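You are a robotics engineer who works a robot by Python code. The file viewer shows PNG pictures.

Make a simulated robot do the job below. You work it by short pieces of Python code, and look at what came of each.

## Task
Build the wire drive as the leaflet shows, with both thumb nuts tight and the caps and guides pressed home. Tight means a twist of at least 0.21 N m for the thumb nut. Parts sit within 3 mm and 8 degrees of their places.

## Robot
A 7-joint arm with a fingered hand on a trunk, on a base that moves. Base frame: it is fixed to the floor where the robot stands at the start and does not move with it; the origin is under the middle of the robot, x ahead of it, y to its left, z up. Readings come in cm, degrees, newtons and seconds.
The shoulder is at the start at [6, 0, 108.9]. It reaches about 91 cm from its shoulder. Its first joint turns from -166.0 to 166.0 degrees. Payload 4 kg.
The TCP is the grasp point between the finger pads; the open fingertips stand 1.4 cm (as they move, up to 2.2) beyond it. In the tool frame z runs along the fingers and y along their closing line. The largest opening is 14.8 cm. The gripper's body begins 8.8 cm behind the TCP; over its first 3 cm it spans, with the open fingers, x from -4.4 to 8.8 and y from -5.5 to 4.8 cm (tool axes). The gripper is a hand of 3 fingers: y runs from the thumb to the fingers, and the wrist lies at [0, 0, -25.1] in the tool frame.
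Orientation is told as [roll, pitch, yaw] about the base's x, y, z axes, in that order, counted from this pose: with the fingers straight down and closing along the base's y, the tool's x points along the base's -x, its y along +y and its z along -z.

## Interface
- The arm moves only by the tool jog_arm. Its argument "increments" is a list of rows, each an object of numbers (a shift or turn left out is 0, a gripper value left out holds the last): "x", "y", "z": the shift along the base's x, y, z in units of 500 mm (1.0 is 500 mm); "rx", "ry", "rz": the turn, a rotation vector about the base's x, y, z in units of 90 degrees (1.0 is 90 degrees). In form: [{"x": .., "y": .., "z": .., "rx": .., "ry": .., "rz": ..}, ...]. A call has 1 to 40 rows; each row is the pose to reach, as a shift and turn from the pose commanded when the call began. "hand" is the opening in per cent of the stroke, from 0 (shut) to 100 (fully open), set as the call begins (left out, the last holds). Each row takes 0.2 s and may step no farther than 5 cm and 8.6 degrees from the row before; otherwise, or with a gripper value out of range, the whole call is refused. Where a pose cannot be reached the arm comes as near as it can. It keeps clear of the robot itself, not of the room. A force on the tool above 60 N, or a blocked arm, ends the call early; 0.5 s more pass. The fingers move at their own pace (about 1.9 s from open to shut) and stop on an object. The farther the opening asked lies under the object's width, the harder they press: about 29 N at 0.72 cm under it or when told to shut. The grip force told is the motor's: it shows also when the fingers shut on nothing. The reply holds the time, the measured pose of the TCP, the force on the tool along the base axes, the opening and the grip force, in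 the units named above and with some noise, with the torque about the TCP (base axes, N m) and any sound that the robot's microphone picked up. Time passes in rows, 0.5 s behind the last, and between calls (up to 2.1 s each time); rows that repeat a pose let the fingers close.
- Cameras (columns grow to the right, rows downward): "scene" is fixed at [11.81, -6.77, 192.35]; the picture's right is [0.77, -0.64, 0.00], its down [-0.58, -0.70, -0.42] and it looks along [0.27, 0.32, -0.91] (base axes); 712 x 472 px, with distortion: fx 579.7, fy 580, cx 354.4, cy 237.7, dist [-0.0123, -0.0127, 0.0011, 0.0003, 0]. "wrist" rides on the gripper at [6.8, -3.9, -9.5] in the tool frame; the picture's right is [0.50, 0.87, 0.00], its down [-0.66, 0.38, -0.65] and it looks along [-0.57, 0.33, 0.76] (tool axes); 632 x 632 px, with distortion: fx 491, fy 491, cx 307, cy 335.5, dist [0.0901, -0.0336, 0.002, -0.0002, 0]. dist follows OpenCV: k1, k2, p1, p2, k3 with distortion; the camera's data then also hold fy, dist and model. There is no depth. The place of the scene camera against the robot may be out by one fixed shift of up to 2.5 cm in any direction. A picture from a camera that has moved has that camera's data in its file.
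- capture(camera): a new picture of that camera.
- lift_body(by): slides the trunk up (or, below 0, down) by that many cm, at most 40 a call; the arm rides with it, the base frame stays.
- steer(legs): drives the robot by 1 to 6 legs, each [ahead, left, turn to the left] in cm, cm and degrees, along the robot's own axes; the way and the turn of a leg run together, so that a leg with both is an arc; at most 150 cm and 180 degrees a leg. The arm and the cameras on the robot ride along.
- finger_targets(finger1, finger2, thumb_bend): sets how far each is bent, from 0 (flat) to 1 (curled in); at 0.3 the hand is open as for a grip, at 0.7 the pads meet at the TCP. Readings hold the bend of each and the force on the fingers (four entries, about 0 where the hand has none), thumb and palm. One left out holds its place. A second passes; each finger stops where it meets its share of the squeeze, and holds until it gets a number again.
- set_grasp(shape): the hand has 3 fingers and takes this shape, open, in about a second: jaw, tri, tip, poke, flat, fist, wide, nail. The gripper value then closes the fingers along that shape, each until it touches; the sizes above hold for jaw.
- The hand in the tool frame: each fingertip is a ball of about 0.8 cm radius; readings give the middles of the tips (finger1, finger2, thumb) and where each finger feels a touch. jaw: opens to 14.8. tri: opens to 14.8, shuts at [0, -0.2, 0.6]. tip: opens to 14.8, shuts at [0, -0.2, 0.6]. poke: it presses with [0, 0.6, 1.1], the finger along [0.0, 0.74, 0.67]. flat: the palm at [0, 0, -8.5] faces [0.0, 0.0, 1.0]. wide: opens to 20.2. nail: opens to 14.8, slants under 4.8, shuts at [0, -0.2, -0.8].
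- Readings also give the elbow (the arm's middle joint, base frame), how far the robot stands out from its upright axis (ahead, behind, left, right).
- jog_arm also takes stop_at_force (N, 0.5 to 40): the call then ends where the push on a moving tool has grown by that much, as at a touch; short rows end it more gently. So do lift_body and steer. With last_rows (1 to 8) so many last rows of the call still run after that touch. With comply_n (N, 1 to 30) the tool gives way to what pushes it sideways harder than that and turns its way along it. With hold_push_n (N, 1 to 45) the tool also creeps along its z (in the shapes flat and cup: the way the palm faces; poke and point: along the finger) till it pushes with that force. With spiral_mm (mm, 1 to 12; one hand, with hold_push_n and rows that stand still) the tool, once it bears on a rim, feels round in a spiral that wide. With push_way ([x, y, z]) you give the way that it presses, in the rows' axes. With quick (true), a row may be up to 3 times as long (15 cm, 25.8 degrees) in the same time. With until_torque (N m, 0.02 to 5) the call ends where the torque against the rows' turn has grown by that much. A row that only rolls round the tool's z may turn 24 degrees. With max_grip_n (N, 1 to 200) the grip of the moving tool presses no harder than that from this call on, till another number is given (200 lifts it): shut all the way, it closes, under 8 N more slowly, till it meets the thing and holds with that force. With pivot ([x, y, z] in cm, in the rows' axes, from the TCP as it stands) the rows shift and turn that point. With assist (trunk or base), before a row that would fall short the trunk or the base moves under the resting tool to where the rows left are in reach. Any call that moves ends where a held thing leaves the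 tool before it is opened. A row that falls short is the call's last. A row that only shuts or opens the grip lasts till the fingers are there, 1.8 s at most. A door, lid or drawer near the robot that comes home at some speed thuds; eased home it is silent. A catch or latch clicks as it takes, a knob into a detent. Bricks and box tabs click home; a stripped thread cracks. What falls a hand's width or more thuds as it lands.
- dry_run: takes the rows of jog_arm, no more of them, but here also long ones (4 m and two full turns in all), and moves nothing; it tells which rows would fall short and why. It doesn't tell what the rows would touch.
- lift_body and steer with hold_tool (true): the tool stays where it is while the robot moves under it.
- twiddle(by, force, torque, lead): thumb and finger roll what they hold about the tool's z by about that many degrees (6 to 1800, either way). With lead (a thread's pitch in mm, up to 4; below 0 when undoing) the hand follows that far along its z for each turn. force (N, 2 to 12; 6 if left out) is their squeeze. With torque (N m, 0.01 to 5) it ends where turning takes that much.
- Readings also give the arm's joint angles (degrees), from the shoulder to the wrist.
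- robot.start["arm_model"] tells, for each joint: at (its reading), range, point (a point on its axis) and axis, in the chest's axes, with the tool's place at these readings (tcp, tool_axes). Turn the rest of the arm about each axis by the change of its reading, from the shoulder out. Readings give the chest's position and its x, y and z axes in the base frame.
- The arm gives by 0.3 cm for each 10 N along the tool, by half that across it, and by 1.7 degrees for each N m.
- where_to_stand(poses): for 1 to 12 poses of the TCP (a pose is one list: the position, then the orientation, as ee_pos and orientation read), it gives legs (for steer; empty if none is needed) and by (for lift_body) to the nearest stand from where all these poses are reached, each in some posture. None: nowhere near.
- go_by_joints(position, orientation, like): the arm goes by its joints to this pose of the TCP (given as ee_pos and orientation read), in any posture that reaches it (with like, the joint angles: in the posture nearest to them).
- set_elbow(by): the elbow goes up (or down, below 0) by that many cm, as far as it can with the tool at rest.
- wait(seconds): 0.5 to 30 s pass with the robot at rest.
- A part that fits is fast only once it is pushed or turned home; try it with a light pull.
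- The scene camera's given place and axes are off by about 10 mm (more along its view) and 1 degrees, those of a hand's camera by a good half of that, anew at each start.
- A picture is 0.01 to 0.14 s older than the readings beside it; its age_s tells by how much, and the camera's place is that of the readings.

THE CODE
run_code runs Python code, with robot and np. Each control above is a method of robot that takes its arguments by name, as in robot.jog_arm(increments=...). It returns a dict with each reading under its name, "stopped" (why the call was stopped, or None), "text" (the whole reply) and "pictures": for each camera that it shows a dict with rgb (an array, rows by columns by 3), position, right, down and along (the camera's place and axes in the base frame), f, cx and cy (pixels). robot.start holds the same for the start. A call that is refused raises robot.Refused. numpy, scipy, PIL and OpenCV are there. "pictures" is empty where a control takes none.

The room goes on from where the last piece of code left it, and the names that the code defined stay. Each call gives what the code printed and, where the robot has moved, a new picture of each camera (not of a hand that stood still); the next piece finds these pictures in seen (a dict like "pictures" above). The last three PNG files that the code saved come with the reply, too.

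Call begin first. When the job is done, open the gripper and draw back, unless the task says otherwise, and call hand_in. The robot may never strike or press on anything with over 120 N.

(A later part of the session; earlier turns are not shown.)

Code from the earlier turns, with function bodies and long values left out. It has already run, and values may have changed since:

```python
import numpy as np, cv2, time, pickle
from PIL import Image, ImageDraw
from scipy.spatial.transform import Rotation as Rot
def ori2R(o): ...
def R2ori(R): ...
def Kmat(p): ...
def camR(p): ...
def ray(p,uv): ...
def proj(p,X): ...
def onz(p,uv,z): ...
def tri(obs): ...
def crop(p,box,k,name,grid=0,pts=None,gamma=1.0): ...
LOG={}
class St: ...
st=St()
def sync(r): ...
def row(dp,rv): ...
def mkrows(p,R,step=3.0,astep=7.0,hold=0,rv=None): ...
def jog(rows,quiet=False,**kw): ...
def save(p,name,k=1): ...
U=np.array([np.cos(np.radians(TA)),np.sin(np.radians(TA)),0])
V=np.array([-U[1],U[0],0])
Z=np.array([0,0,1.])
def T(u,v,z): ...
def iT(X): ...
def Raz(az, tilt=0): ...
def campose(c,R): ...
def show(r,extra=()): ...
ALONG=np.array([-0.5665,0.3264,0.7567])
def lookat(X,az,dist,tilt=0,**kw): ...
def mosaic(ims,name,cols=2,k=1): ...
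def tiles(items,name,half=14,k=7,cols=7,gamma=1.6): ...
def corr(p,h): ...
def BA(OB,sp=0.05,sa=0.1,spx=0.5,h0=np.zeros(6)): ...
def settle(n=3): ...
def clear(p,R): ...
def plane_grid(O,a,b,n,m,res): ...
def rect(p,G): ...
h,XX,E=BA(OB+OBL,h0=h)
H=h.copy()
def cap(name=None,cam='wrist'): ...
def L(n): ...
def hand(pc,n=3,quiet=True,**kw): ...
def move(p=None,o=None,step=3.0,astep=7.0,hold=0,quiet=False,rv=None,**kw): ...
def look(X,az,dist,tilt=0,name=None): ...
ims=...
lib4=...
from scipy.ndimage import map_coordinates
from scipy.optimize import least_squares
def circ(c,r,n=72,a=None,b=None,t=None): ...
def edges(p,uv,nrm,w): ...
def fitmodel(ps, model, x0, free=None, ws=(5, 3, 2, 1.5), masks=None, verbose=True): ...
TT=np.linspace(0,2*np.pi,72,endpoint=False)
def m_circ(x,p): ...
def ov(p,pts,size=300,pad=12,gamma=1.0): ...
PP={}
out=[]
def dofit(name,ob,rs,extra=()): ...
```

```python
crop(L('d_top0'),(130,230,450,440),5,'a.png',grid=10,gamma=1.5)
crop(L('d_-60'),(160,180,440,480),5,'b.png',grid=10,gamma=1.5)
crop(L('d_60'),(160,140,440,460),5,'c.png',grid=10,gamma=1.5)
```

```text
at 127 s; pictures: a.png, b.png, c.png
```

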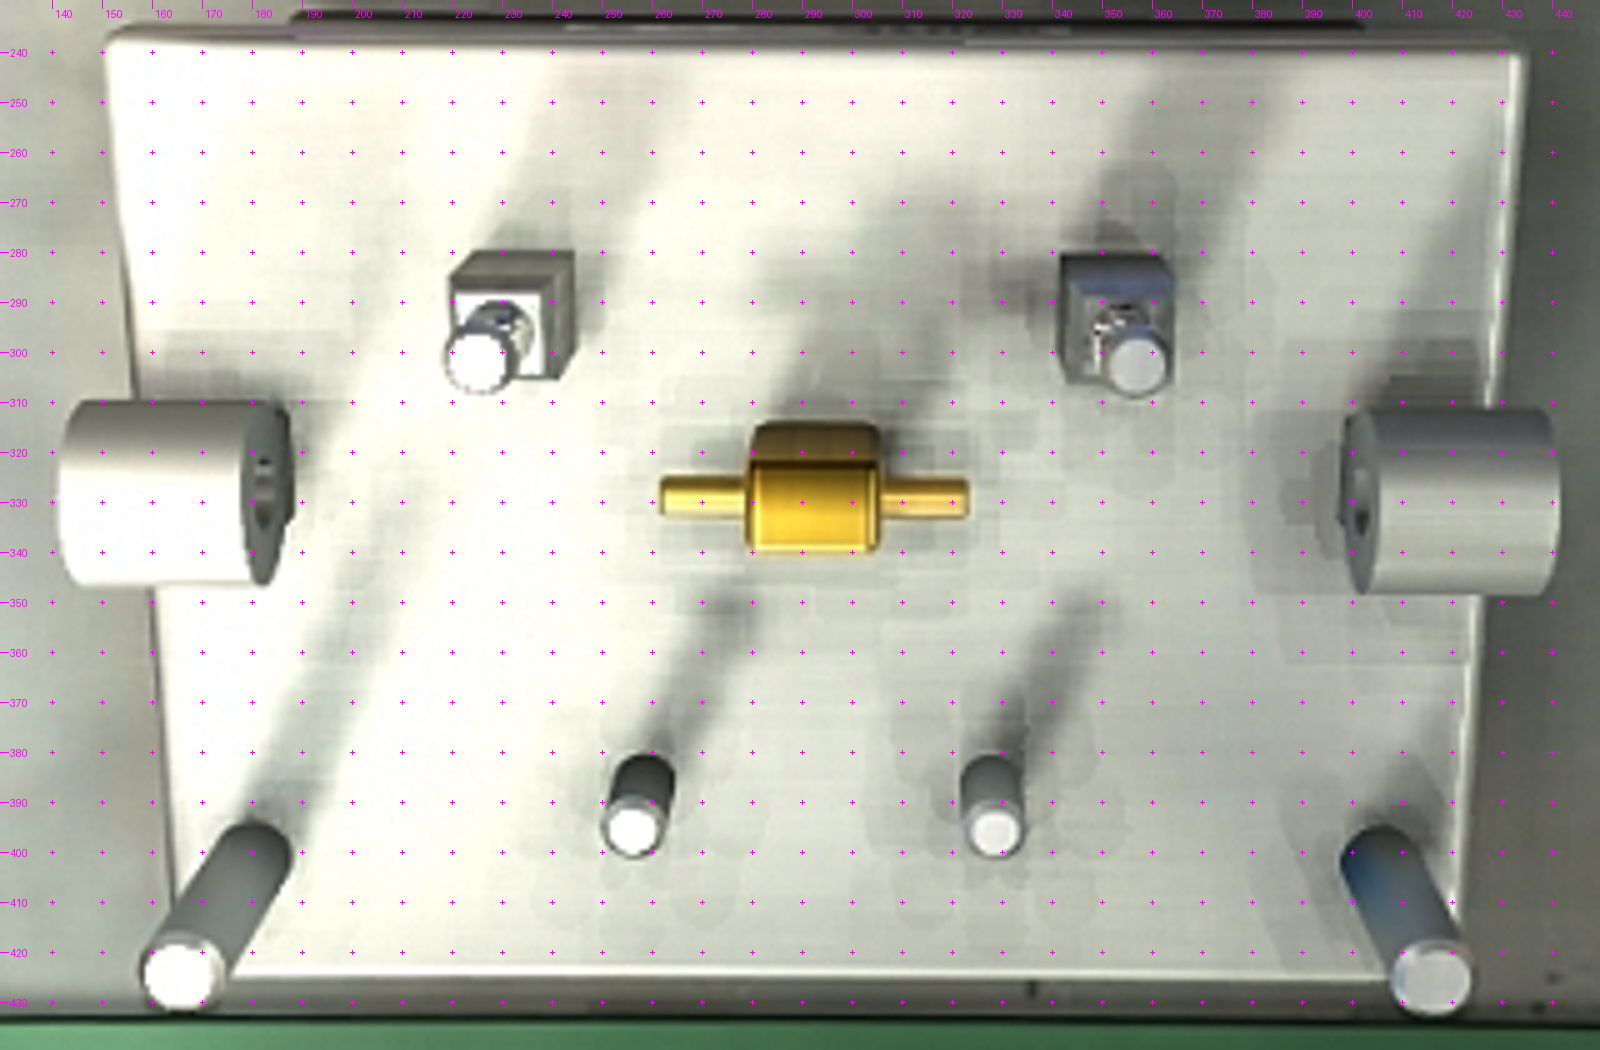

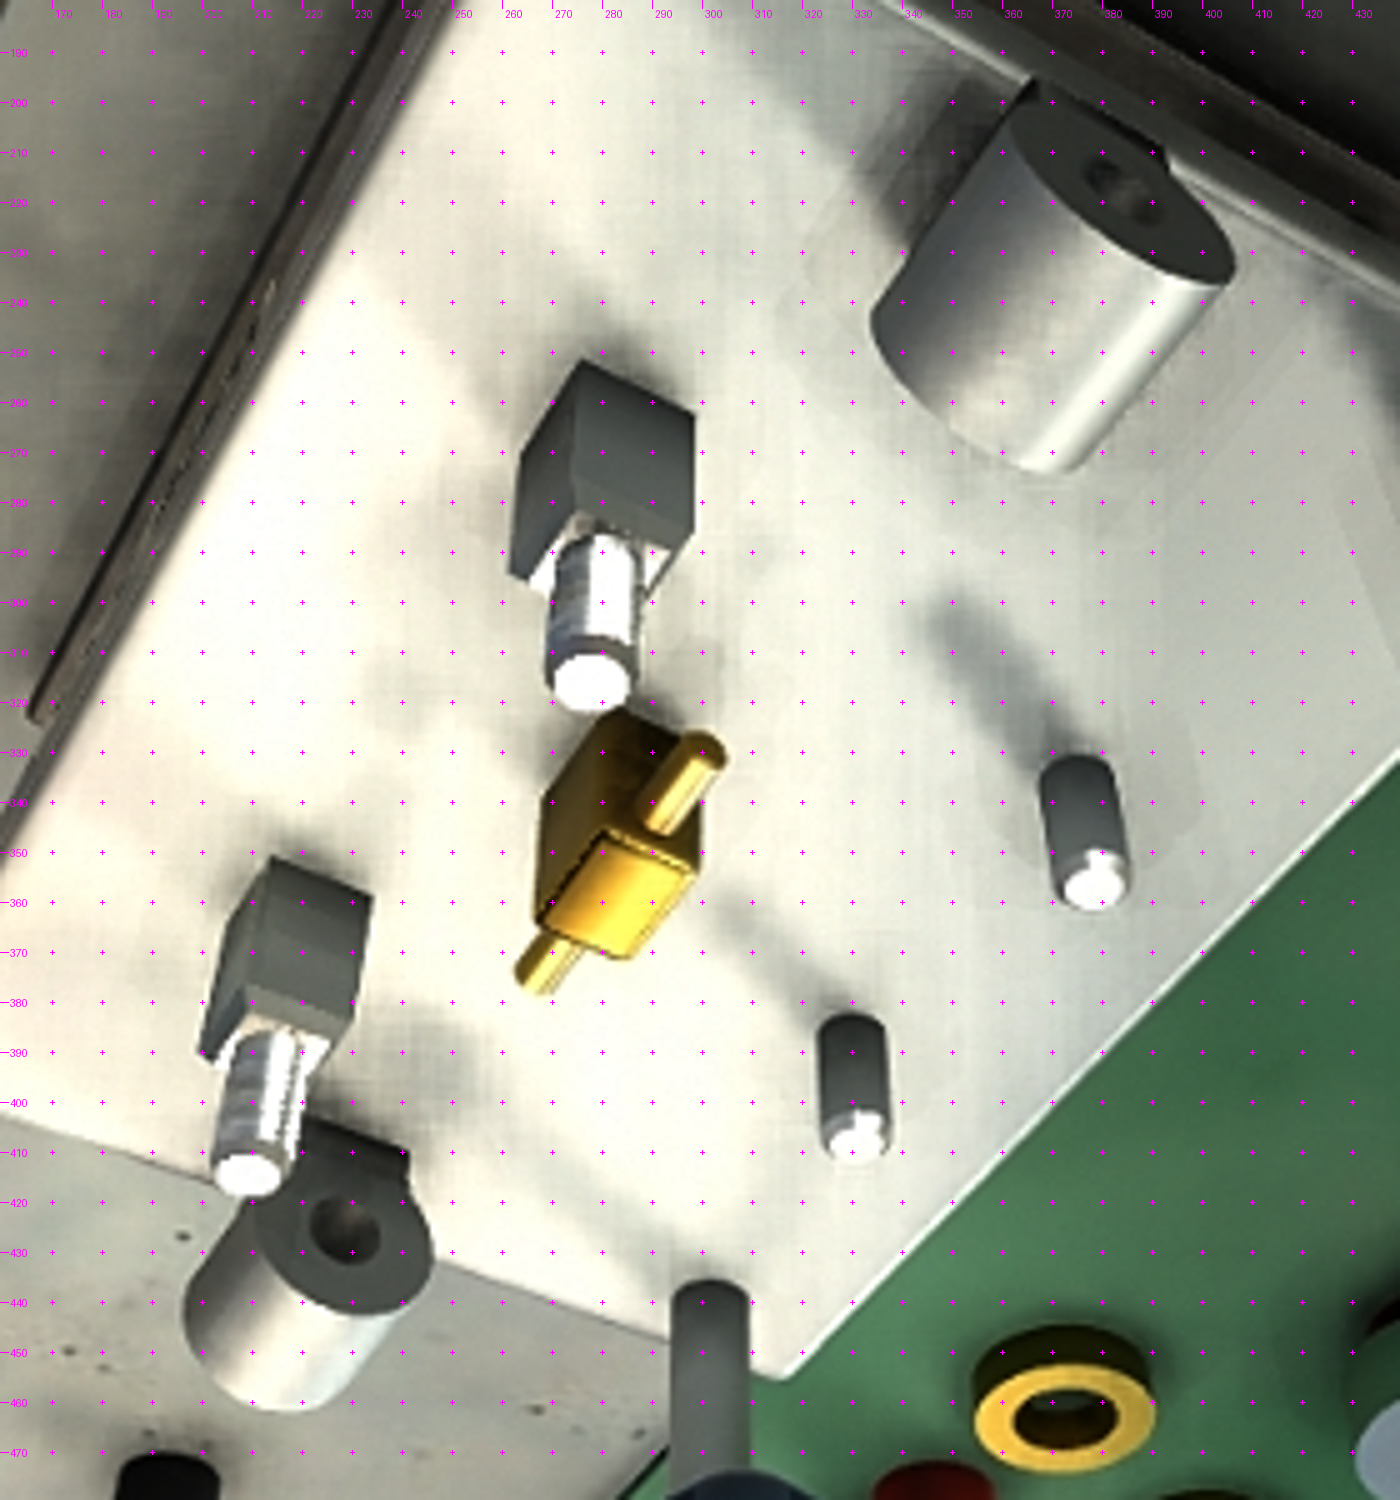

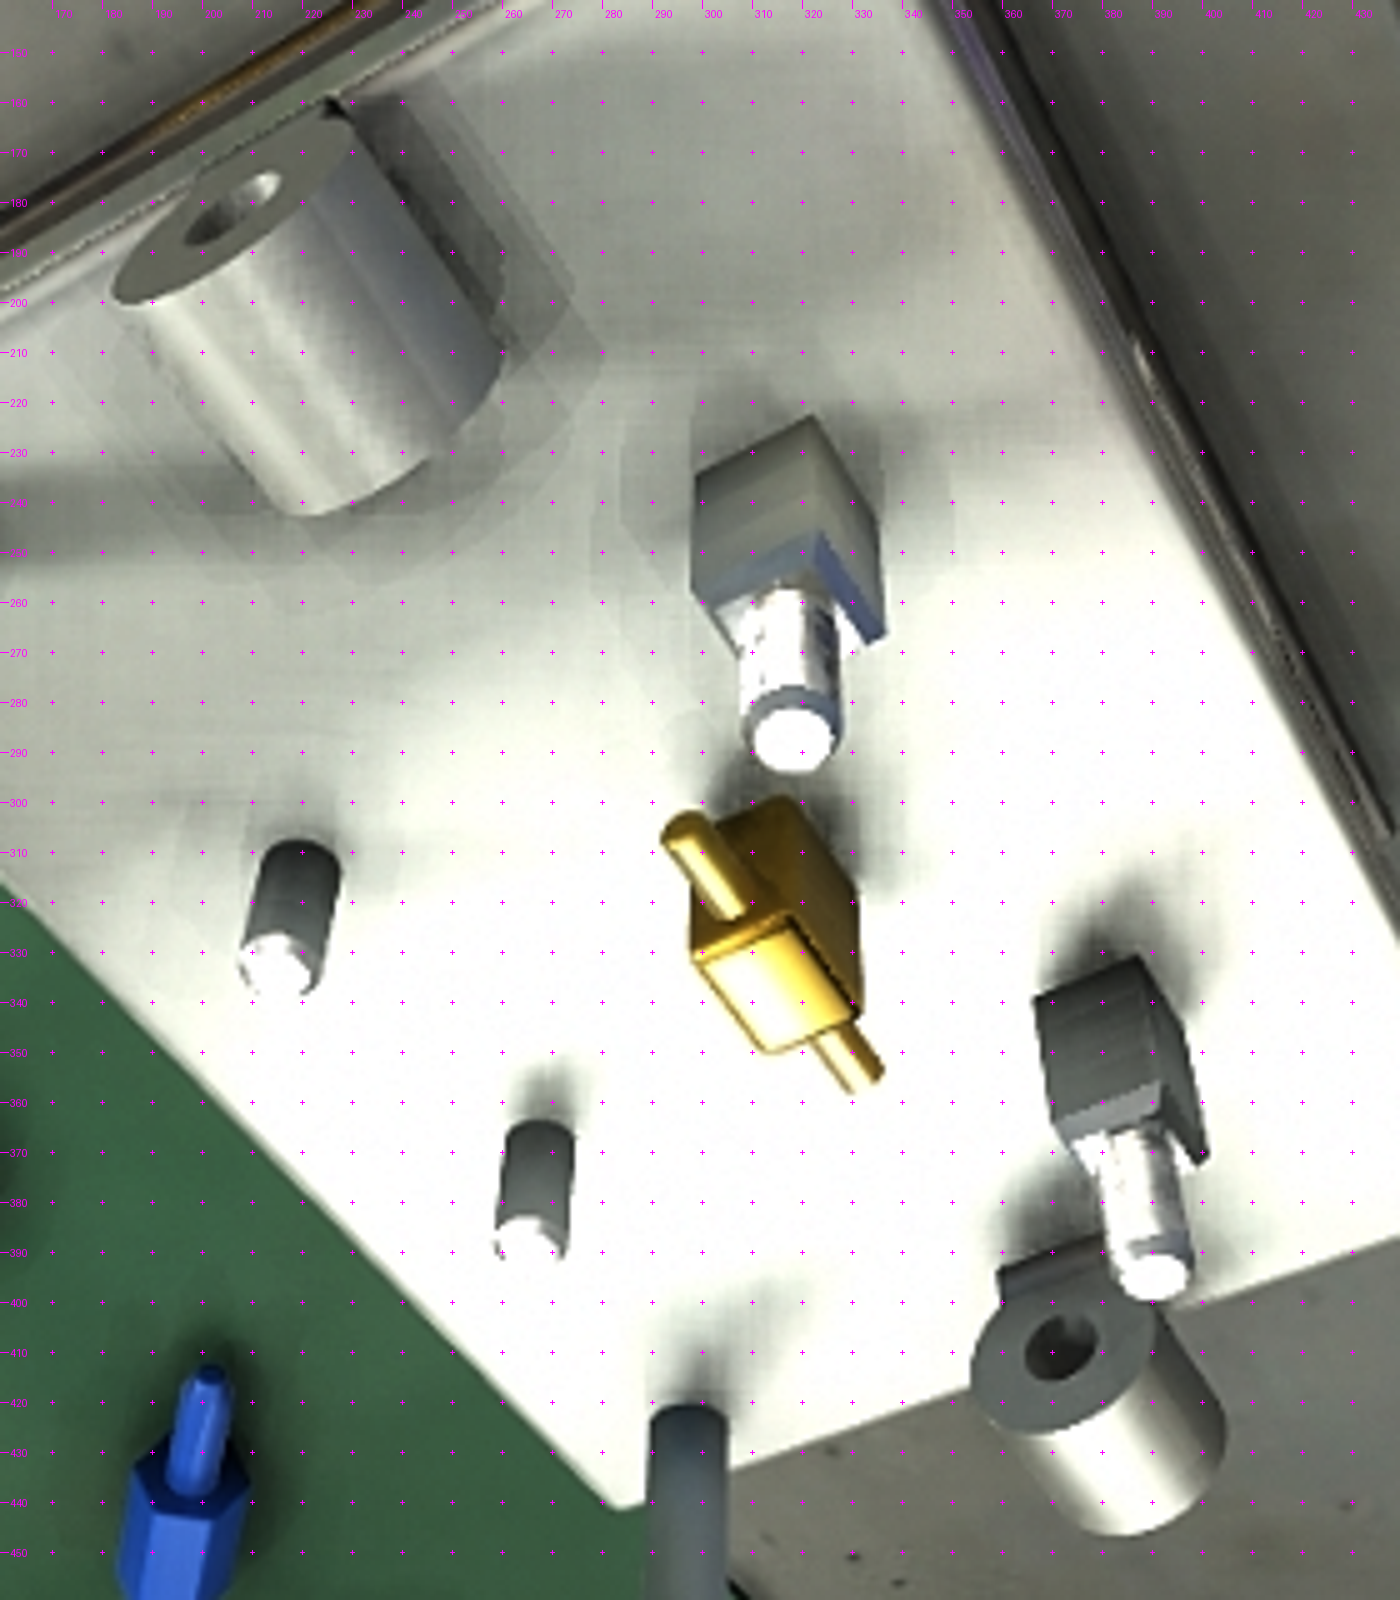

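```python
def LE(n): return corr(corr(LOG[n],H),E[n])
for n,ob in dict(LFL=[('d_top0',(360.5,280.5)),('d_-60',(276,251.5))],LFR=[('d_top0',(341.5,280.5)),('d_60',(387,330.5))],RFL=[('d_top0',(244.3,279.7)),('d_-60',(214,350.7))],RFR=[('d_top0',(224.5,279.7)),('d_60',(322,222.5))],RFRtop=[('d_top0',(219,284.5)),('d_60',(324,245.5))],
  hLin=[('d_60',(371.7,409)),('d_top0',(402,329.5)),('d_-240',(272.5,417.5))],hRin=[('d_-60',(228.7,425.7)),('d_top0',(182.5,328)),('d_-120',(359,436))],hLout=[('d_-60',(383.5,218.5)),('d_-120',(198,237))],hRout=[('d_60',(206,181.3)),('d_-240',(450,204))],
  brassTipL=[('d_top0',(323,329.3)),('d_-60',(300.5,329.5))]).items():
    X,e=tri([(LE(v),uv) for v,uv in ob]); print(n,iT(X),e)
def m_vc(x,p):
    c=T(*x[:3]); return np.vstack([circ(c,r,t=TT,a=U,b=Z) for r in x[3:]]),np.vstack([circ(c,r,t=TT+.01,a=U,b=Z) for r in x[3:]])
out=[]
for nm,vs,x0 in [('Lin',['d_60','d_-240'],[39.5,-24.9,92.6,1.05,.4]),('Rin',['d_-60','d_-120'],[39.5,-37,92.6,1.05,.4]),('Lout',['d_-60','d_-120'],[39.5,-22.9,92.6,1.05,.4]),('Rout',['d_60','d_-240'],[39.5,-39,92.6,1.05,.4])]:
    ps=[LE(v) for v in vs]; x=fitmodel(ps,m_vc,x0); PP[nm]=x
    out+=[ov(p,m_vc(x,p)[0]) for p in ps]
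mosaic(out,'a.png',4)
print(iT(onz(LE('d_top0'),(150.5,237.5),91)),iT(onz(LE('d_top0'),(434.5,240),91)),iT(onz(LE('d_top0'),(300,425.5),91)))
```

```text
LFL [ 36.93 -26.87  91.11] [0.006, 0.006]
LFR [ 36.91 -28.    91.11] [0.013, 0.013]
RFL [ 36.88 -33.83  91.14] [0.008, 0.008]
RFR [ 36.87 -35.01  91.11] [0.012, 0.012]
RFRtop [ 36.83 -35.    93.05] [0.009, 0.009]
hLin [ 39.55 -24.53  92.6 ] [0.013, 0.01, 0.015]
hRin [ 39.51 -37.35  92.65] [0.024, 0.054, 0.074]
hLout [ 39.52 -22.54  92.71] [0.02, 0.02]
hRout [ 39.48 -39.33  92.58] [0.006, 0.006]
brassTipL [ 39.52 -29.14  92.7 ] [0.012, 0.012]
   fit [ 39.38 -24.45  92.32   1.28   0.66] med res 0.57 n 208
   fit [ 39.51 -37.35  92.61   1.09   0.43] med res 0.09 n 282
   fit [ 39.51 -22.89  92.79   0.98   0.07] med res 0.46 n 212
   fit [ 39.42 -39.06  92.65   1.04   0.05] med res 0.3 n 202
[ 34.45 -39.2   91.  ] [ 34.57 -22.61  91.  ] [ 46.49 -30.52  91.  ]
at 127 s; pictures: a.png
```

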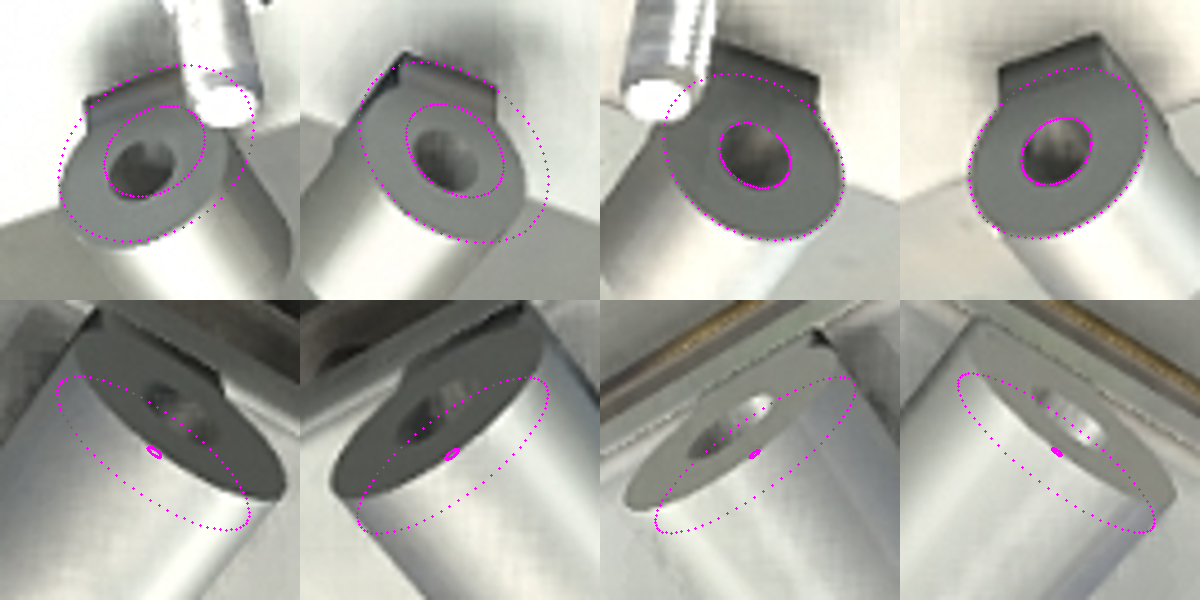

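```python
def toolcam(p):
    # camera in the tool frame
    R=ori2R(p['ori']); q=dict(p); Rc=R.T@camR(p); q['position']=R.T@(np.array(p['position'])-np.array(p['ee'])); q['right'],q['down'],q['along']=Rc.T; return q
tc=toolcam(L('h_nail_27')); print(tc['position'],tc['right'],tc['down'],tc['along'])
def onplane(p,uv,n,d):
    o,dd=ray(p,uv); return o+dd*(d-o@n)/(dd@n)
for nm,pts in dict(h_nail_27=[(91,249)],h_nail_12=[((588-474)/.75,(1155-948)/.75)],h_nail_0=[(213,302),(35,343)],h_tip_27=[(115/.75,(686-474)/.75)],h_tip_12=[((622-474)/.75,(692-474)/.75),((495-474)/.75,(728-474)/.75)],h_tip_0=[((1138-948)/.75,(712-474)/.75),((1022-948)/.75,(745-474)/.75)]).items():
    print(nm,[onplane(toolcam(L(nm)),uv,np.array([1.,0,0]),0.85) for uv in pts],LOG[nm]['tips'][2])
ims=[]
for nm in ('h_nail_27','h_tip_27','h_tip_12','h_nail_12'):
    p=toolcam(L(nm)); pts=[]
    for t in p['tips']:
        d=np.array(t)-p['position']; d/=np.linalg.norm(d); a=np.cross(d,[0,0,1.]);a/=np.linalg.norm(a); pts.append(circ(t,.8,40,a,np.cross(d,a)))
    ims.append(crop(p,(60,190,560,520),1.6,None,pts=proj(p,np.vstack(pts))))
mosaic(ims,'a.png',2)
```

```text
[ 6.64 -3.96 -9.01] [0.5  0.87 0.  ] [-0.65  0.38 -0.65] [-0.57  0.33  0.76]
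h_nail_27 [array([ 0.85, -4.95, -1.49])] [-0.02, -2.83, -0.81]
h_nail_12 [array([ 0.85, -3.88, -1.51])] [0.06, -1.6, -0.81]
h_nail_0 [array([ 0.85, -2.7 , -1.5 ]), array([ 0.85, -4.9 , -3.91])] [0.01, -0.46, -0.93]
h_tip_27 [array([ 0.85, -3.82, -1.67])] [0.06, -2.74, 0.62]
h_tip_12 [array([ 0.85, -3.04, -1.37]), array([ 0.85, -5.  , -3.87])] [-0.05, -1.63, 0.55]
h_tip_0 [array([ 0.85, -1.86, -1.44]), array([ 0.85, -4.08, -3.84])] [0.02, -0.55, 0.54]
at 127 s; pictures: a.png
```

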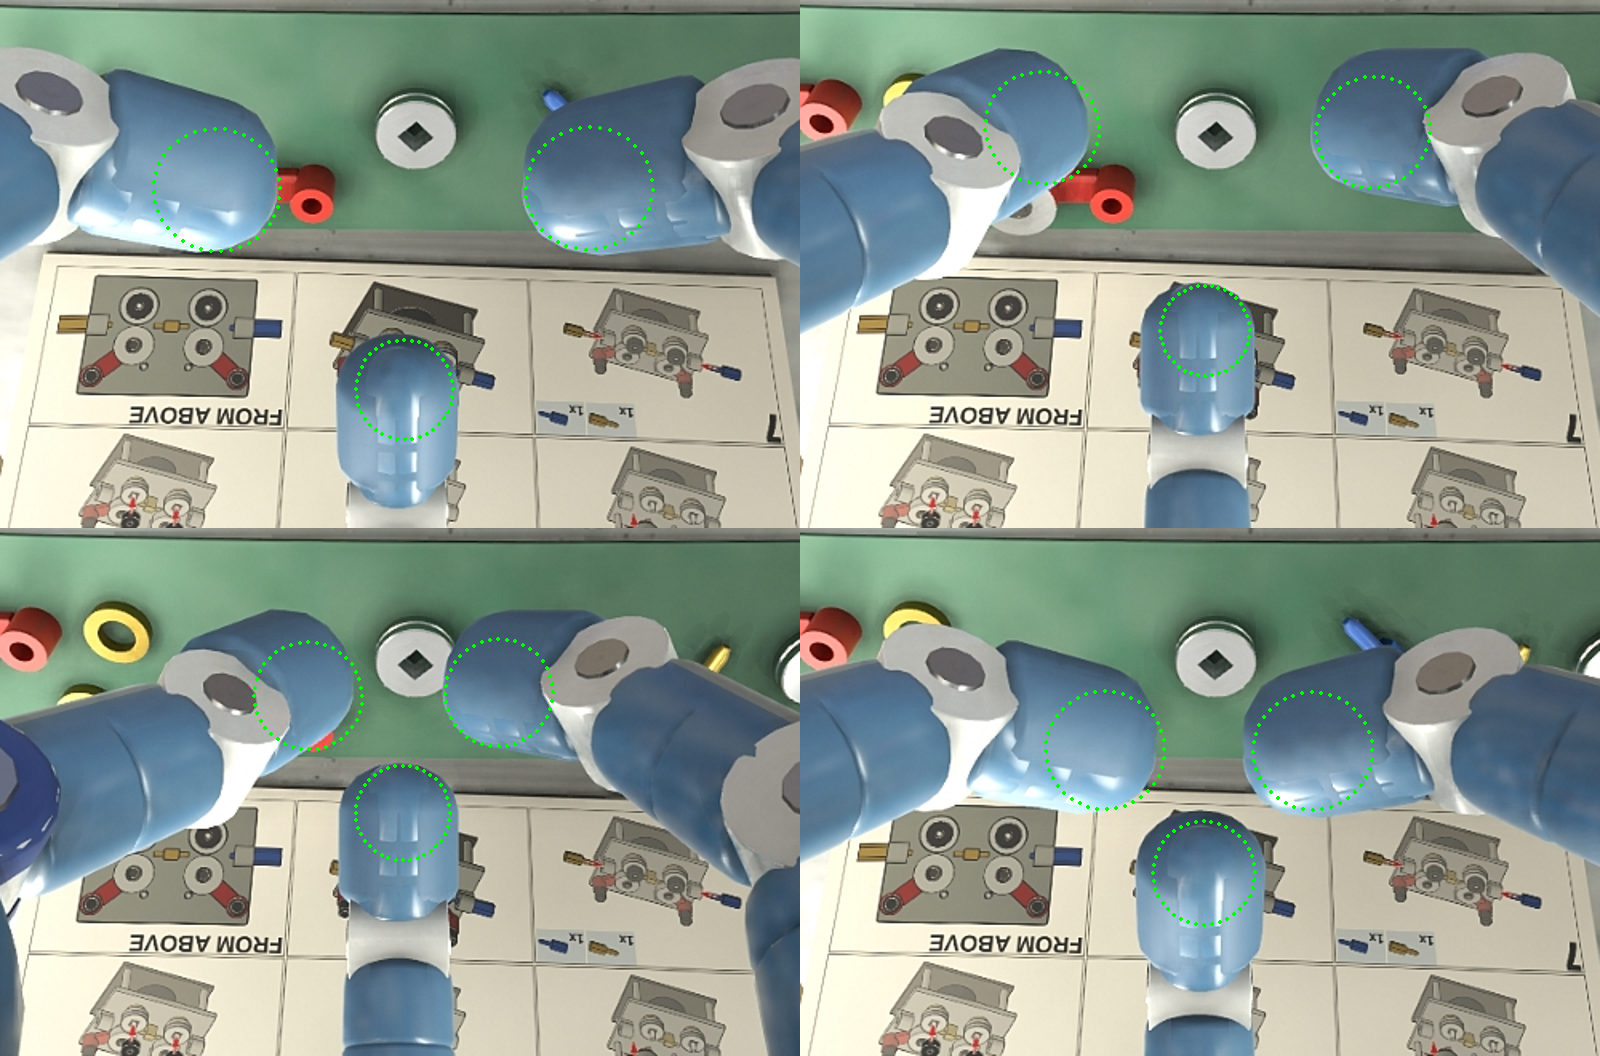

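```python
lib5=r'''
def PC(w): return w/14.8*100
def go(p=None,R=None,fine=2,step=3.0,astep=7.0,hold=3,tol=0.03,quiet=False,rv=None,**kw):
    sync(st.r)
    p=st.p.copy() if p is None else np.array(p,float); R=st.R if R is None else R
    r=move(p,R,step=step,astep=astep,hold=hold if fine else 0,quiet=True,rv=rv,**kw)
    kw.pop('hand',None)
    for i in range(fine):
        if r['stopped']: break
        sync(r); e=np.linalg.norm(p-st.p); a=np.linalg.norm(Rot.from_matrix(R@st.R.T).as_rotvec(degrees=True))
        if e<tol and a<0.2: break
        if e>1.0: print('!! far off',e); break
        r=move(p,R,hold=3,quiet=True,**kw)
    sync(r)
    if not quiet or r['stopped']: show(r)
    return r
def rel(du=0,dv=0,dz=0,step=0.3,hold=0,quiet=False,**kw):
    return move(st.p+T(du,dv,dz),None,step=step,hold=hold,quiet=quiet,**kw)
def fz(t=0.5):
    r=robot.wait(seconds=t); st.r=r; return iT(r.get('mean force',r['ft_force']))
def toolcam(p):
    R=ori2R(p['ori']); q=dict(p); Rc=R.T@camR(p); q['position']=R.T@(np.array(p['position'])-np.array(p['ee'])); q['right'],q['down'],q['along']=Rc.T; return q
def tips(r=None):
    r=r or st.r; print('tips',r['fingertips'],'ff',r['finger forces'],'w',r['grip_width'],'gf',r['grip_force'])
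'''
open('lib5.py','w').write(lib5); exec(lib5)
go(T(54.7,-43.72,100),Raz(-15),fine=0,hand=PC(4.0))
r=go(T(54.7,-43.72,89.5),Raz(-15)); tips()
p=cap('r1a'); x=fitmodel([p],m_circ,[54.72,-43.72,85.95,1.5,.87],free=[0,1,2]); x=fitmodel([p],m_circ,[54.72,-43.72,85.95,1.5,.87],free=[0,1])
ov(p,m_circ(x,p)[0],700,60).save('a.png')
```

```text
t=130.2 uvz=[ 54.53 -43.66  99.86] ori=[0.0, 0.2, -6.2] F(uvz)=[-0.12 -0.8  -0.5 ] M=[0.   0.   0.04] w=3.89 gf=0.2 stop=None
t=133.4 uvz=[ 54.67 -43.81  89.39] ori=[0.1, -0.4, -6.2] F(uvz)=[-0.61 -0.28  0.2 ] M=[-0.02  0.02 -0.02] w=3.89 gf=0.0 stop=None
   more: {'mean force': [0.33, -0.1, -0.28]}
tips [[2.41, 1.4, 0.59], [-2.43, 1.42, 0.64], [0.04, -2.81, 0.66]] ff [0.1, 0.0, 0.1, 0.1, 0.1, 0.0] w 3.89 gf 0.0
   fit [ 54.72 -43.67  85.9    1.5    0.87] med res 0.26 n 144
   fit [ 54.69 -43.66  85.95   1.5    0.87] med res 0.27 n 144
at 133 s; pictures: scene, wrist, a.png
```

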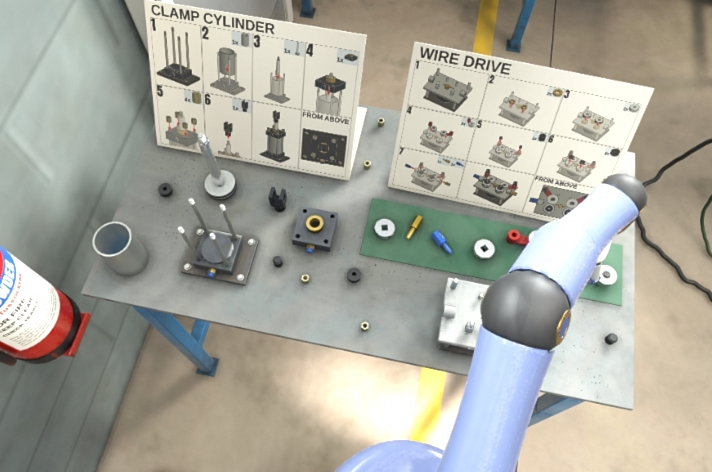

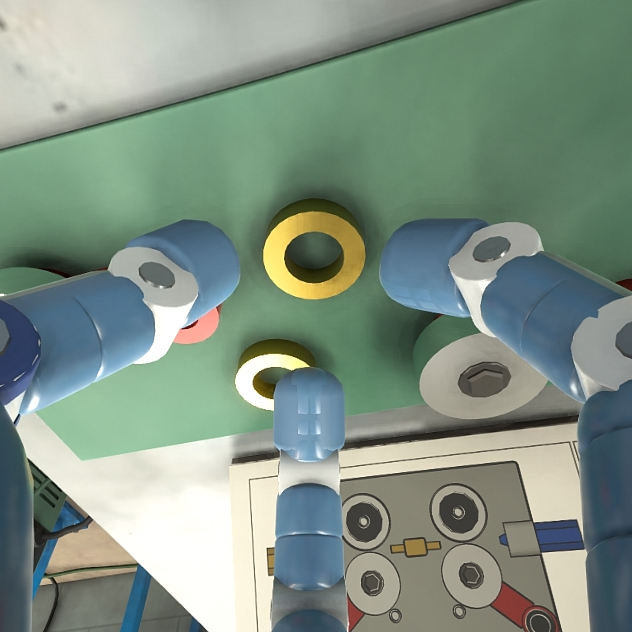

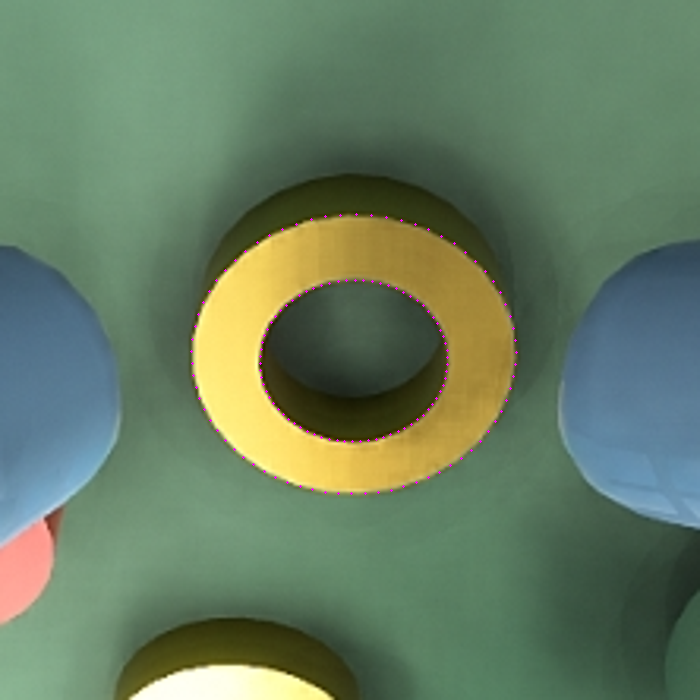

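```python
def rd(r): return f"{iT(r['ee_pos'])} {r['orientation']}"
for i in range(4): print('still',rd(settle(3)))
for d in [(0,.05,0)]*4+[(0,-.05,0)]*4+[(0,0,.05)]*4+[(0,0,-.05)]*4+[(.05,0,0)]*3+[(-.05,0,0)]*3:
    r=rel(*d,hold=3,quiet=True); print(d,rd(r),iT(st.p))
```

```text
still [ 54.67 -43.81  89.39] [0.1, -0.3, -6.3]
still [ 54.67 -43.81  89.39] [0.1, -0.3, -6.3]
still [ 54.67 -43.81  89.39] [0.1, -0.3, -6.3]
still [ 54.66 -43.8   89.39] [0.1, -0.3, -6.3]
(0, 0.05, 0) [ 54.59 -43.61  89.59] [0.1, -0.3, -6.3] [ 54.67 -43.76  89.39]
(0, 0.05, 0) [ 54.59 -43.61  89.58] [0.1, -0.3, -6.3] [ 54.67 -43.71  89.39]
(0, 0.05, 0) [ 54.64 -43.63  89.62] [0.1, -0.3, -6.3] [ 54.67 -43.66  89.39]
(0, 0.05, 0) [ 54.64 -43.63  89.62] [0.1, -0.3, -6.3] [ 54.67 -43.61  89.39]
(0, -0.05, 0) [ 54.64 -43.63  89.61] [0.1, -0.3, -6.3] [ 54.67 -43.66  89.39]
(0, -0.05, 0) [ 54.64 -43.63  89.61] [0.1, -0.3, -6.3] [ 54.67 -43.71  89.39]
(0, -0.05, 0) [ 54.69 -43.72  89.5 ] [0.1, -0.3, -6.3] [ 54.67 -43.76  89.39]
(0, -0.05, 0) [ 54.69 -43.72  89.5 ] [0.1, -0.3, -6.3] [ 54.67 -43.81  89.39]
(0, 0, 0.05) [ 54.74 -43.67  89.58] [0.1, -0.3, -6.3] [ 54.67 -43.81  89.44]
(0, 0, 0.05) [ 54.73 -43.7   89.66] [0.1, -0.3, -6.3] [ 54.67 -43.81  89.49]
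(0, 0, 0.05) [ 54.72 -43.7   89.65] [0.1, -0.3, -6.3] [ 54.67 -43.81  89.54]
(0, 0, 0.05) [ 54.63 -43.67  89.76] [0.1, -0.3, -6.3] [ 54.67 -43.81  89.59]
(0, 0, -0.05) [ 54.63 -43.67  89.76] [0.1, -0.3, -6.3] [ 54.67 -43.81  89.54]
(0, 0, -0.05) [ 54.67 -43.8   89.62] [0.1, -0.3, -6.3] [ 54.67 -43.81  89.49]
(0, 0, -0.05) [ 54.67 -43.8   89.62] [0.1, -0.3, -6.3] [ 54.67 -43.81  89.44]
(0, 0, -0.05) [ 54.67 -43.8   89.62] [0.1, -0.3, -6.3] [ 54.67 -43.81  89.39]
(0.05, 0, 0) [ 54.68 -43.79  89.58] [0.1, -0.3, -6.3] [ 54.72 -43.81  89.39]
(0.05, 0, 0) [ 54.65 -43.76  89.49] [0.1, -0.3, -6.3] [ 54.77 -43.81  89.39]
(0.05, 0, 0) [ 54.89 -43.78  89.47] [0.1, -0.3, -6.3] [ 54.82 -43.81  89.39]
(-0.05, 0, 0) [ 54.81 -43.8   89.56] [0.1, -0.3, -6.3] [ 54.77 -43.81  89.39]
(-0.05, 0, 0) [ 54.81 -43.8   89.55] [0.1, -0.3, -6.3] [ 54.72 -43.81  89.39]
(-0.05, 0, 0) [ 54.65 -43.79  89.59] [0.1, -0.3, -6.3] [ 54.67 -43.81  89.39]
at 156 s; pictures: scene, wrist
```

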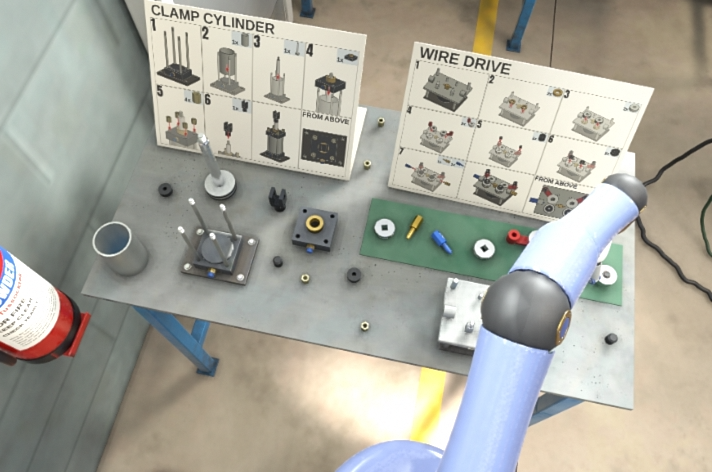

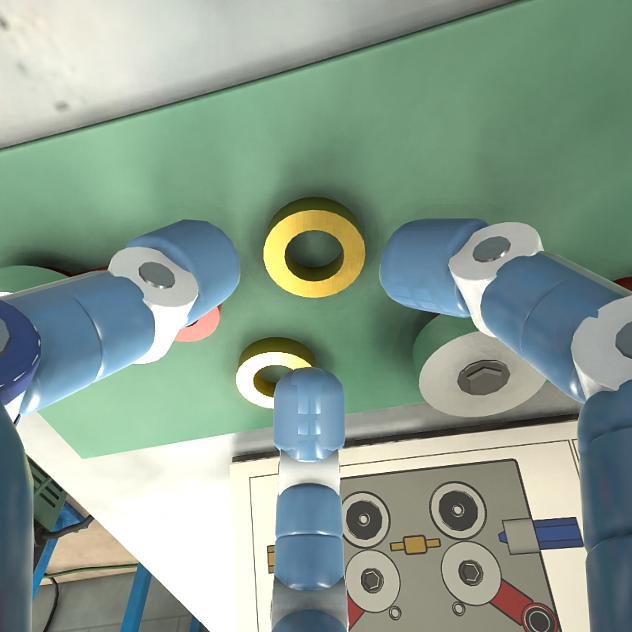

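```python
sync(st.r)
r=move(T(54.70,-43.68,87.0),None,step=.6,hold=2,stop_at_force=3)
r=rel(dz=-0.9,step=.06,stop_at_force=2); tips()
print(fz()); show(st.r); print(st.r['text'])
```

```text
t=157.7 uvz=[ 54.7  -43.63  86.83] ori=[0.1, -0.3, -6.3] F(uvz)=[ 0.69 -1.06 -1.  ] M=[-0.01 -0.04 -0.01] w=3.89 gf=0.0 stop=None
   more: {'mean force': [-0.09, -0.1, -0.04]}
t=159.1 uvz=[ 54.7  -43.68  86.78] ori=[0.1, -0.3, -6.3] F(uvz)=[-0.52  0.16  0.8 ] M=[ 0.01 -0.01 -0.01] w=3.89 gf=0.0 stop=stopped in row 5: the force on the tool changed by as much as was asked; the commanded pose now lies on the row's line, as far along as the tool got
   more: {'touch': [[2.44, 1.18, 1.52], None, None], 'stopped in row 5': "the force on the tool changed by as much as was asked; the commanded pose now lies on the row's line, as far along as the tool got"}
tips [[2.41, 1.4, 0.59], [-2.43, 1.42, 0.64], [0.04, -2.81, 0.66]] ff [0.7, 0.1, 0.0, 0.0, 0.2, 0.1] w 3.89 gf 0.0
[-0.08 -0.44  0.58]
t=159.7 uvz=[ 54.7  -43.55  86.74] ori=[0.0, -0.3, -6.3] F(uvz)=[-0.63  0.5   0.3 ] M=[0.01 0.01 0.02] w=3.94 gf=0.1 stop=None
   more: {'mean force': [0.21, -0.39, 0.58], 'touch': [[2.51, 0.97, 1.49], None, [0.41, -2.98, 1.54]]}
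time: 159.7
ee_pos: [69.92, 0.09, 86.74]
orientation: [0.0, -0.3, -6.3]
ft_force: [-0.8, 0.0, 0.3]
mean force: [0.21, -0.39, 0.58]
wrist_torque: [0.0, 0.01, 0.02]
grip_width: 3.94
grip_force: 0.1
shape: tip
bend: [0.59, 0.59, 0.6]
finger forces: [0.3, 0.0, 0.0, 0.0, 0.5, 0.0]
fingertips: [[2.41, 1.4, 0.59], [-2.43, 1.42, 0.64], [0.04, -2.81, 0.66]]
touch: [[2.51, 0.97, 1.49], -, [0.41, -2.98, 1.54]]
joint angles: [-0.1, 54.1, -30.9, 75.3, 29.2, 58.1, -80.7]
elbow: [40.41, -3.2, 126.14]
trunk travel left (down, up): [-52.4, 6.6]
robot x, y, heading: [11.62, -23.81, 38.8]
stands out: [66.8, 33.5, 34.0, 29.0]
chest position: [11.99, -23.75, 108.86]
chest axes: [[0.7811, 0.6244, -0.0001], [-0.6244, 0.7811, 0.0], [0.0001, 0.0001, 1.0]]
at 160 s; pictures: scene, wrist
```

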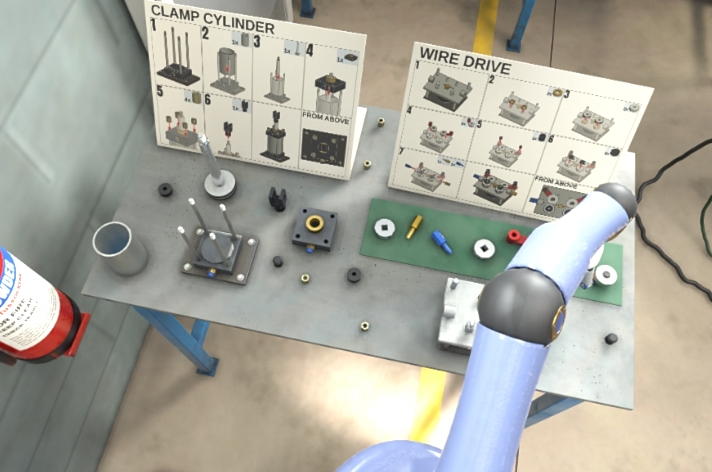

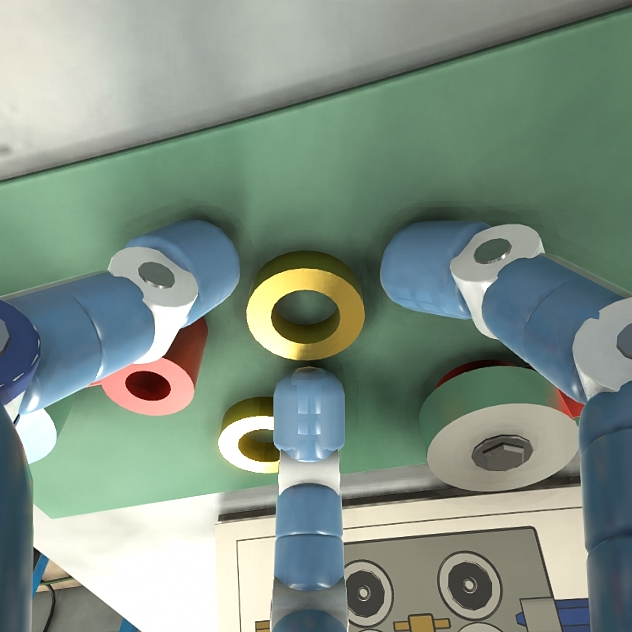

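```python
r=hand(0,n=6,max_grip_n=8,quiet=False); tips()
p1=cap('r1b')
r=rel(dz=1.5,step=.4,hold=2); tips()
p=cap('r1c')
def heldfit(p,x0,model=m_circ,free=(0,1,2),name='a.png',ws=(8,5,3,2),pad=60):
    e=iT(p['ee']); x=np.array(x0,float); x[:3]+=e
    x=fitmodel([p],model,x,free=free,ws=ws); print('  offset from TCP (uvz)',x[:3]-e)
    if name: ov(p,model(x,p)[0],700,pad).save(name)
    return x[:3]-e
heldfit(p,[0,0,-.8,1.5,.87])
```

```text
t=161.7 uvz=[ 54.51 -43.61  86.74] ori=[0.1, -0.3, -6.3] F(uvz)=[1.03 0.97 2.4 ] M=[ 0.04 -0.05  0.  ] w=2.46 gf=6.1 stop=None
   more: {'mean force': [-0.18, -0.59, 1.06], 'touch': [[1.23, 0.83, 0.7], [-1.33, 0.86, 0.71], [-0.06, -1.27, 0.71]]}
tips [[1.72, 0.99, 0.5], [-1.8, 1.16, 0.54], [-0.02, -1.86, 0.59]] ff [5.9, 6.1, 0.0, 0.1, 5.2, 0.0] w 2.46 gf 6.1
t=162.9 uvz=[ 54.73 -43.64  88.25] ori=[0.1, -0.3, -6.3] F(uvz)=[-0.36  0.67 -0.6 ] M=[-0.01 -0.    0.  ] w=2.13 gf=4.9 stop=None
   more: {'mean force': [-0.02, -0.12, 0.1], 'touch': [[1.3, 0.63, 1.29], [-1.3, 0.65, 1.31], [0.04, -1.61, 1.28]]}
tips [[1.37, 0.68, 0.34], [-1.36, 0.86, 0.34], [-0.04, -1.43, 0.38]] ff [2.6, 2.8, 0.0, 0.0, 2.4, 0.0] w 2.13 gf 4.9
   fit [ 55.34 -43.58  86.93   1.5    0.87] med res 0.93 n 53
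  offset from TCP (uvz) [ 0.61  0.06 -1.32]
at 163 s; pictures: scene, wrist, a.png
```

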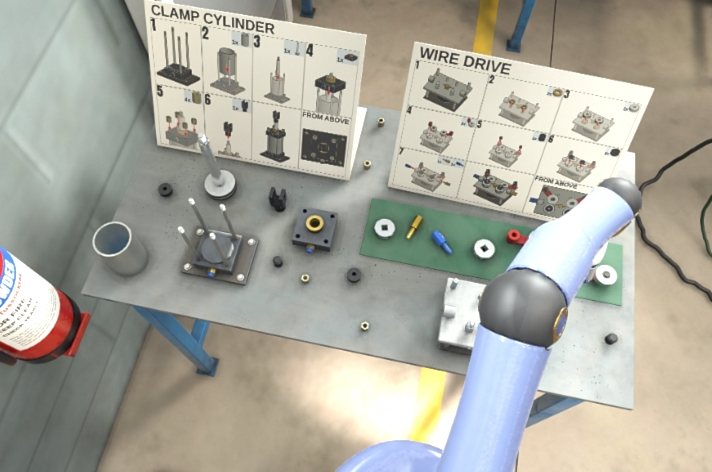

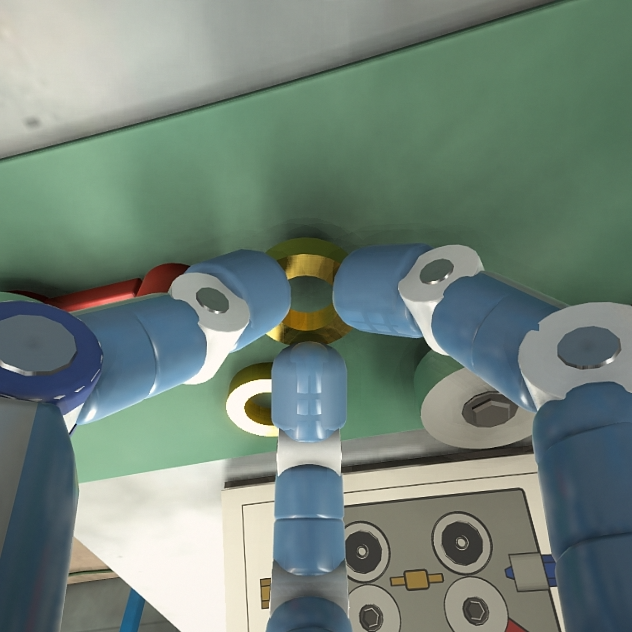

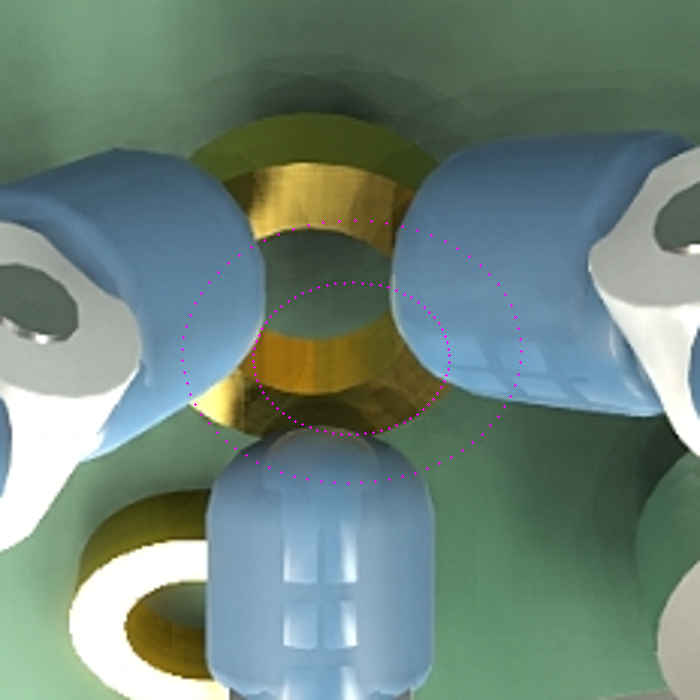

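```python
r=rel(dz=-1.4,step=.15,stop_at_force=2.5); tips()
r=hand(PC(3.8),n=4,quiet=False); tips()
r=go(T(54.7,-43.7,90.5),Raz(-15),fine=0)
st.r=robot.set_grasp(shape='nail'); show(st.r)
r=hand(PC(3.8),n=4,quiet=False); tips()
p=cap('r1d'); x=fitmodel([p],m_circ,[54.72,-43.72,85.95,1.5,.87],free=[0,1],ws=(10,6,3,2))
ov(p,m_circ(x,p)[0],700,60).save('a.png')
```

```text
t=165.3 uvz=[ 54.67 -43.56  87.32] ori=[0.0, -0.3, -6.3] F(uvz)=[-1.    0.03  1.2 ] M=[-0.03  0.05  0.02] w=2.09 gf=6.4 stop=stopped in row 9: the force on the tool changed by as much as was asked; the commanded pose now lies on the row's line, as far along as the tool got
   more: {'touch': [[1.25, 0.62, 1.39], [-1.31, 0.62, 1.36], [-0.05, -1.52, 1.25]], 'stopped in row 9': "the force on the tool changed by as much as was asked; the commanded pose now lies on the row's line, as far along as the tool got"}
tips [[1.37, 0.68, 0.34], [-1.36, 0.86, 0.34], [-0.04, -1.43, 0.38]] ff [2.7, 3.1, 0.0, 0.0, 3.9, 0.0] w 2.09 gf 6.4
t=166.8 uvz=[ 54.67 -43.55  87.29] ori=[0.1, -0.3, -6.3] F(uvz)=[0.61 0.92 0.4 ] M=[ 0.01 -0.01  0.02] w=3.83 gf=0.1 stop=None
   more: {'mean force': [0.15, -0.03, 0.48]}
tips [[2.26, 1.34, 0.61], [-2.32, 1.33, 0.63], [-0.02, -2.74, 0.65]] ff [0.0, 0.1, 0.1, 0.0, 0.0, 0.0] w 3.83 gf 0.1
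t=167.9 uvz=[ 54.72 -43.76  90.53] ori=[0.3, 0.0, -6.3] F(uvz)=[ 0.05  0.22 -0.2 ] M=[ 0.03 -0.02 -0.04] w=3.83 gf=0.1 stop=None
t=168.8 uvz=[ 54.72 -43.76  90.51] ori=[0.3, 0.0, -6.3] F(uvz)=[-0.08  1.34  0.6 ] M=[-0.01 -0.04 -0.03] w=13.86 gf=0.2 stop=None
t=172.2 uvz=[ 54.72 -43.76  90.51] ori=[0.3, 0.0, -6.3] F(uvz)=[ 0.25 -0.33 -0.7 ] M=[-0.01 -0.    0.  ] w=3.83 gf=0.0 stop=None
   more: {'mean force': [0.12, 0.16, -0.16]}
tips [[2.41, 1.37, -0.76], [-2.29, 1.33, -0.81], [-0.07, -2.67, -0.8]] ff [0.0, 0.0, 0.0, 0.1, 0.1, 0.0] w 3.83 gf 0.0
   fit [ 54.69 -43.74  85.95   1.5    0.87] med res 0.41 n 144
at 172 s; pictures: scene, wrist, a.png
```

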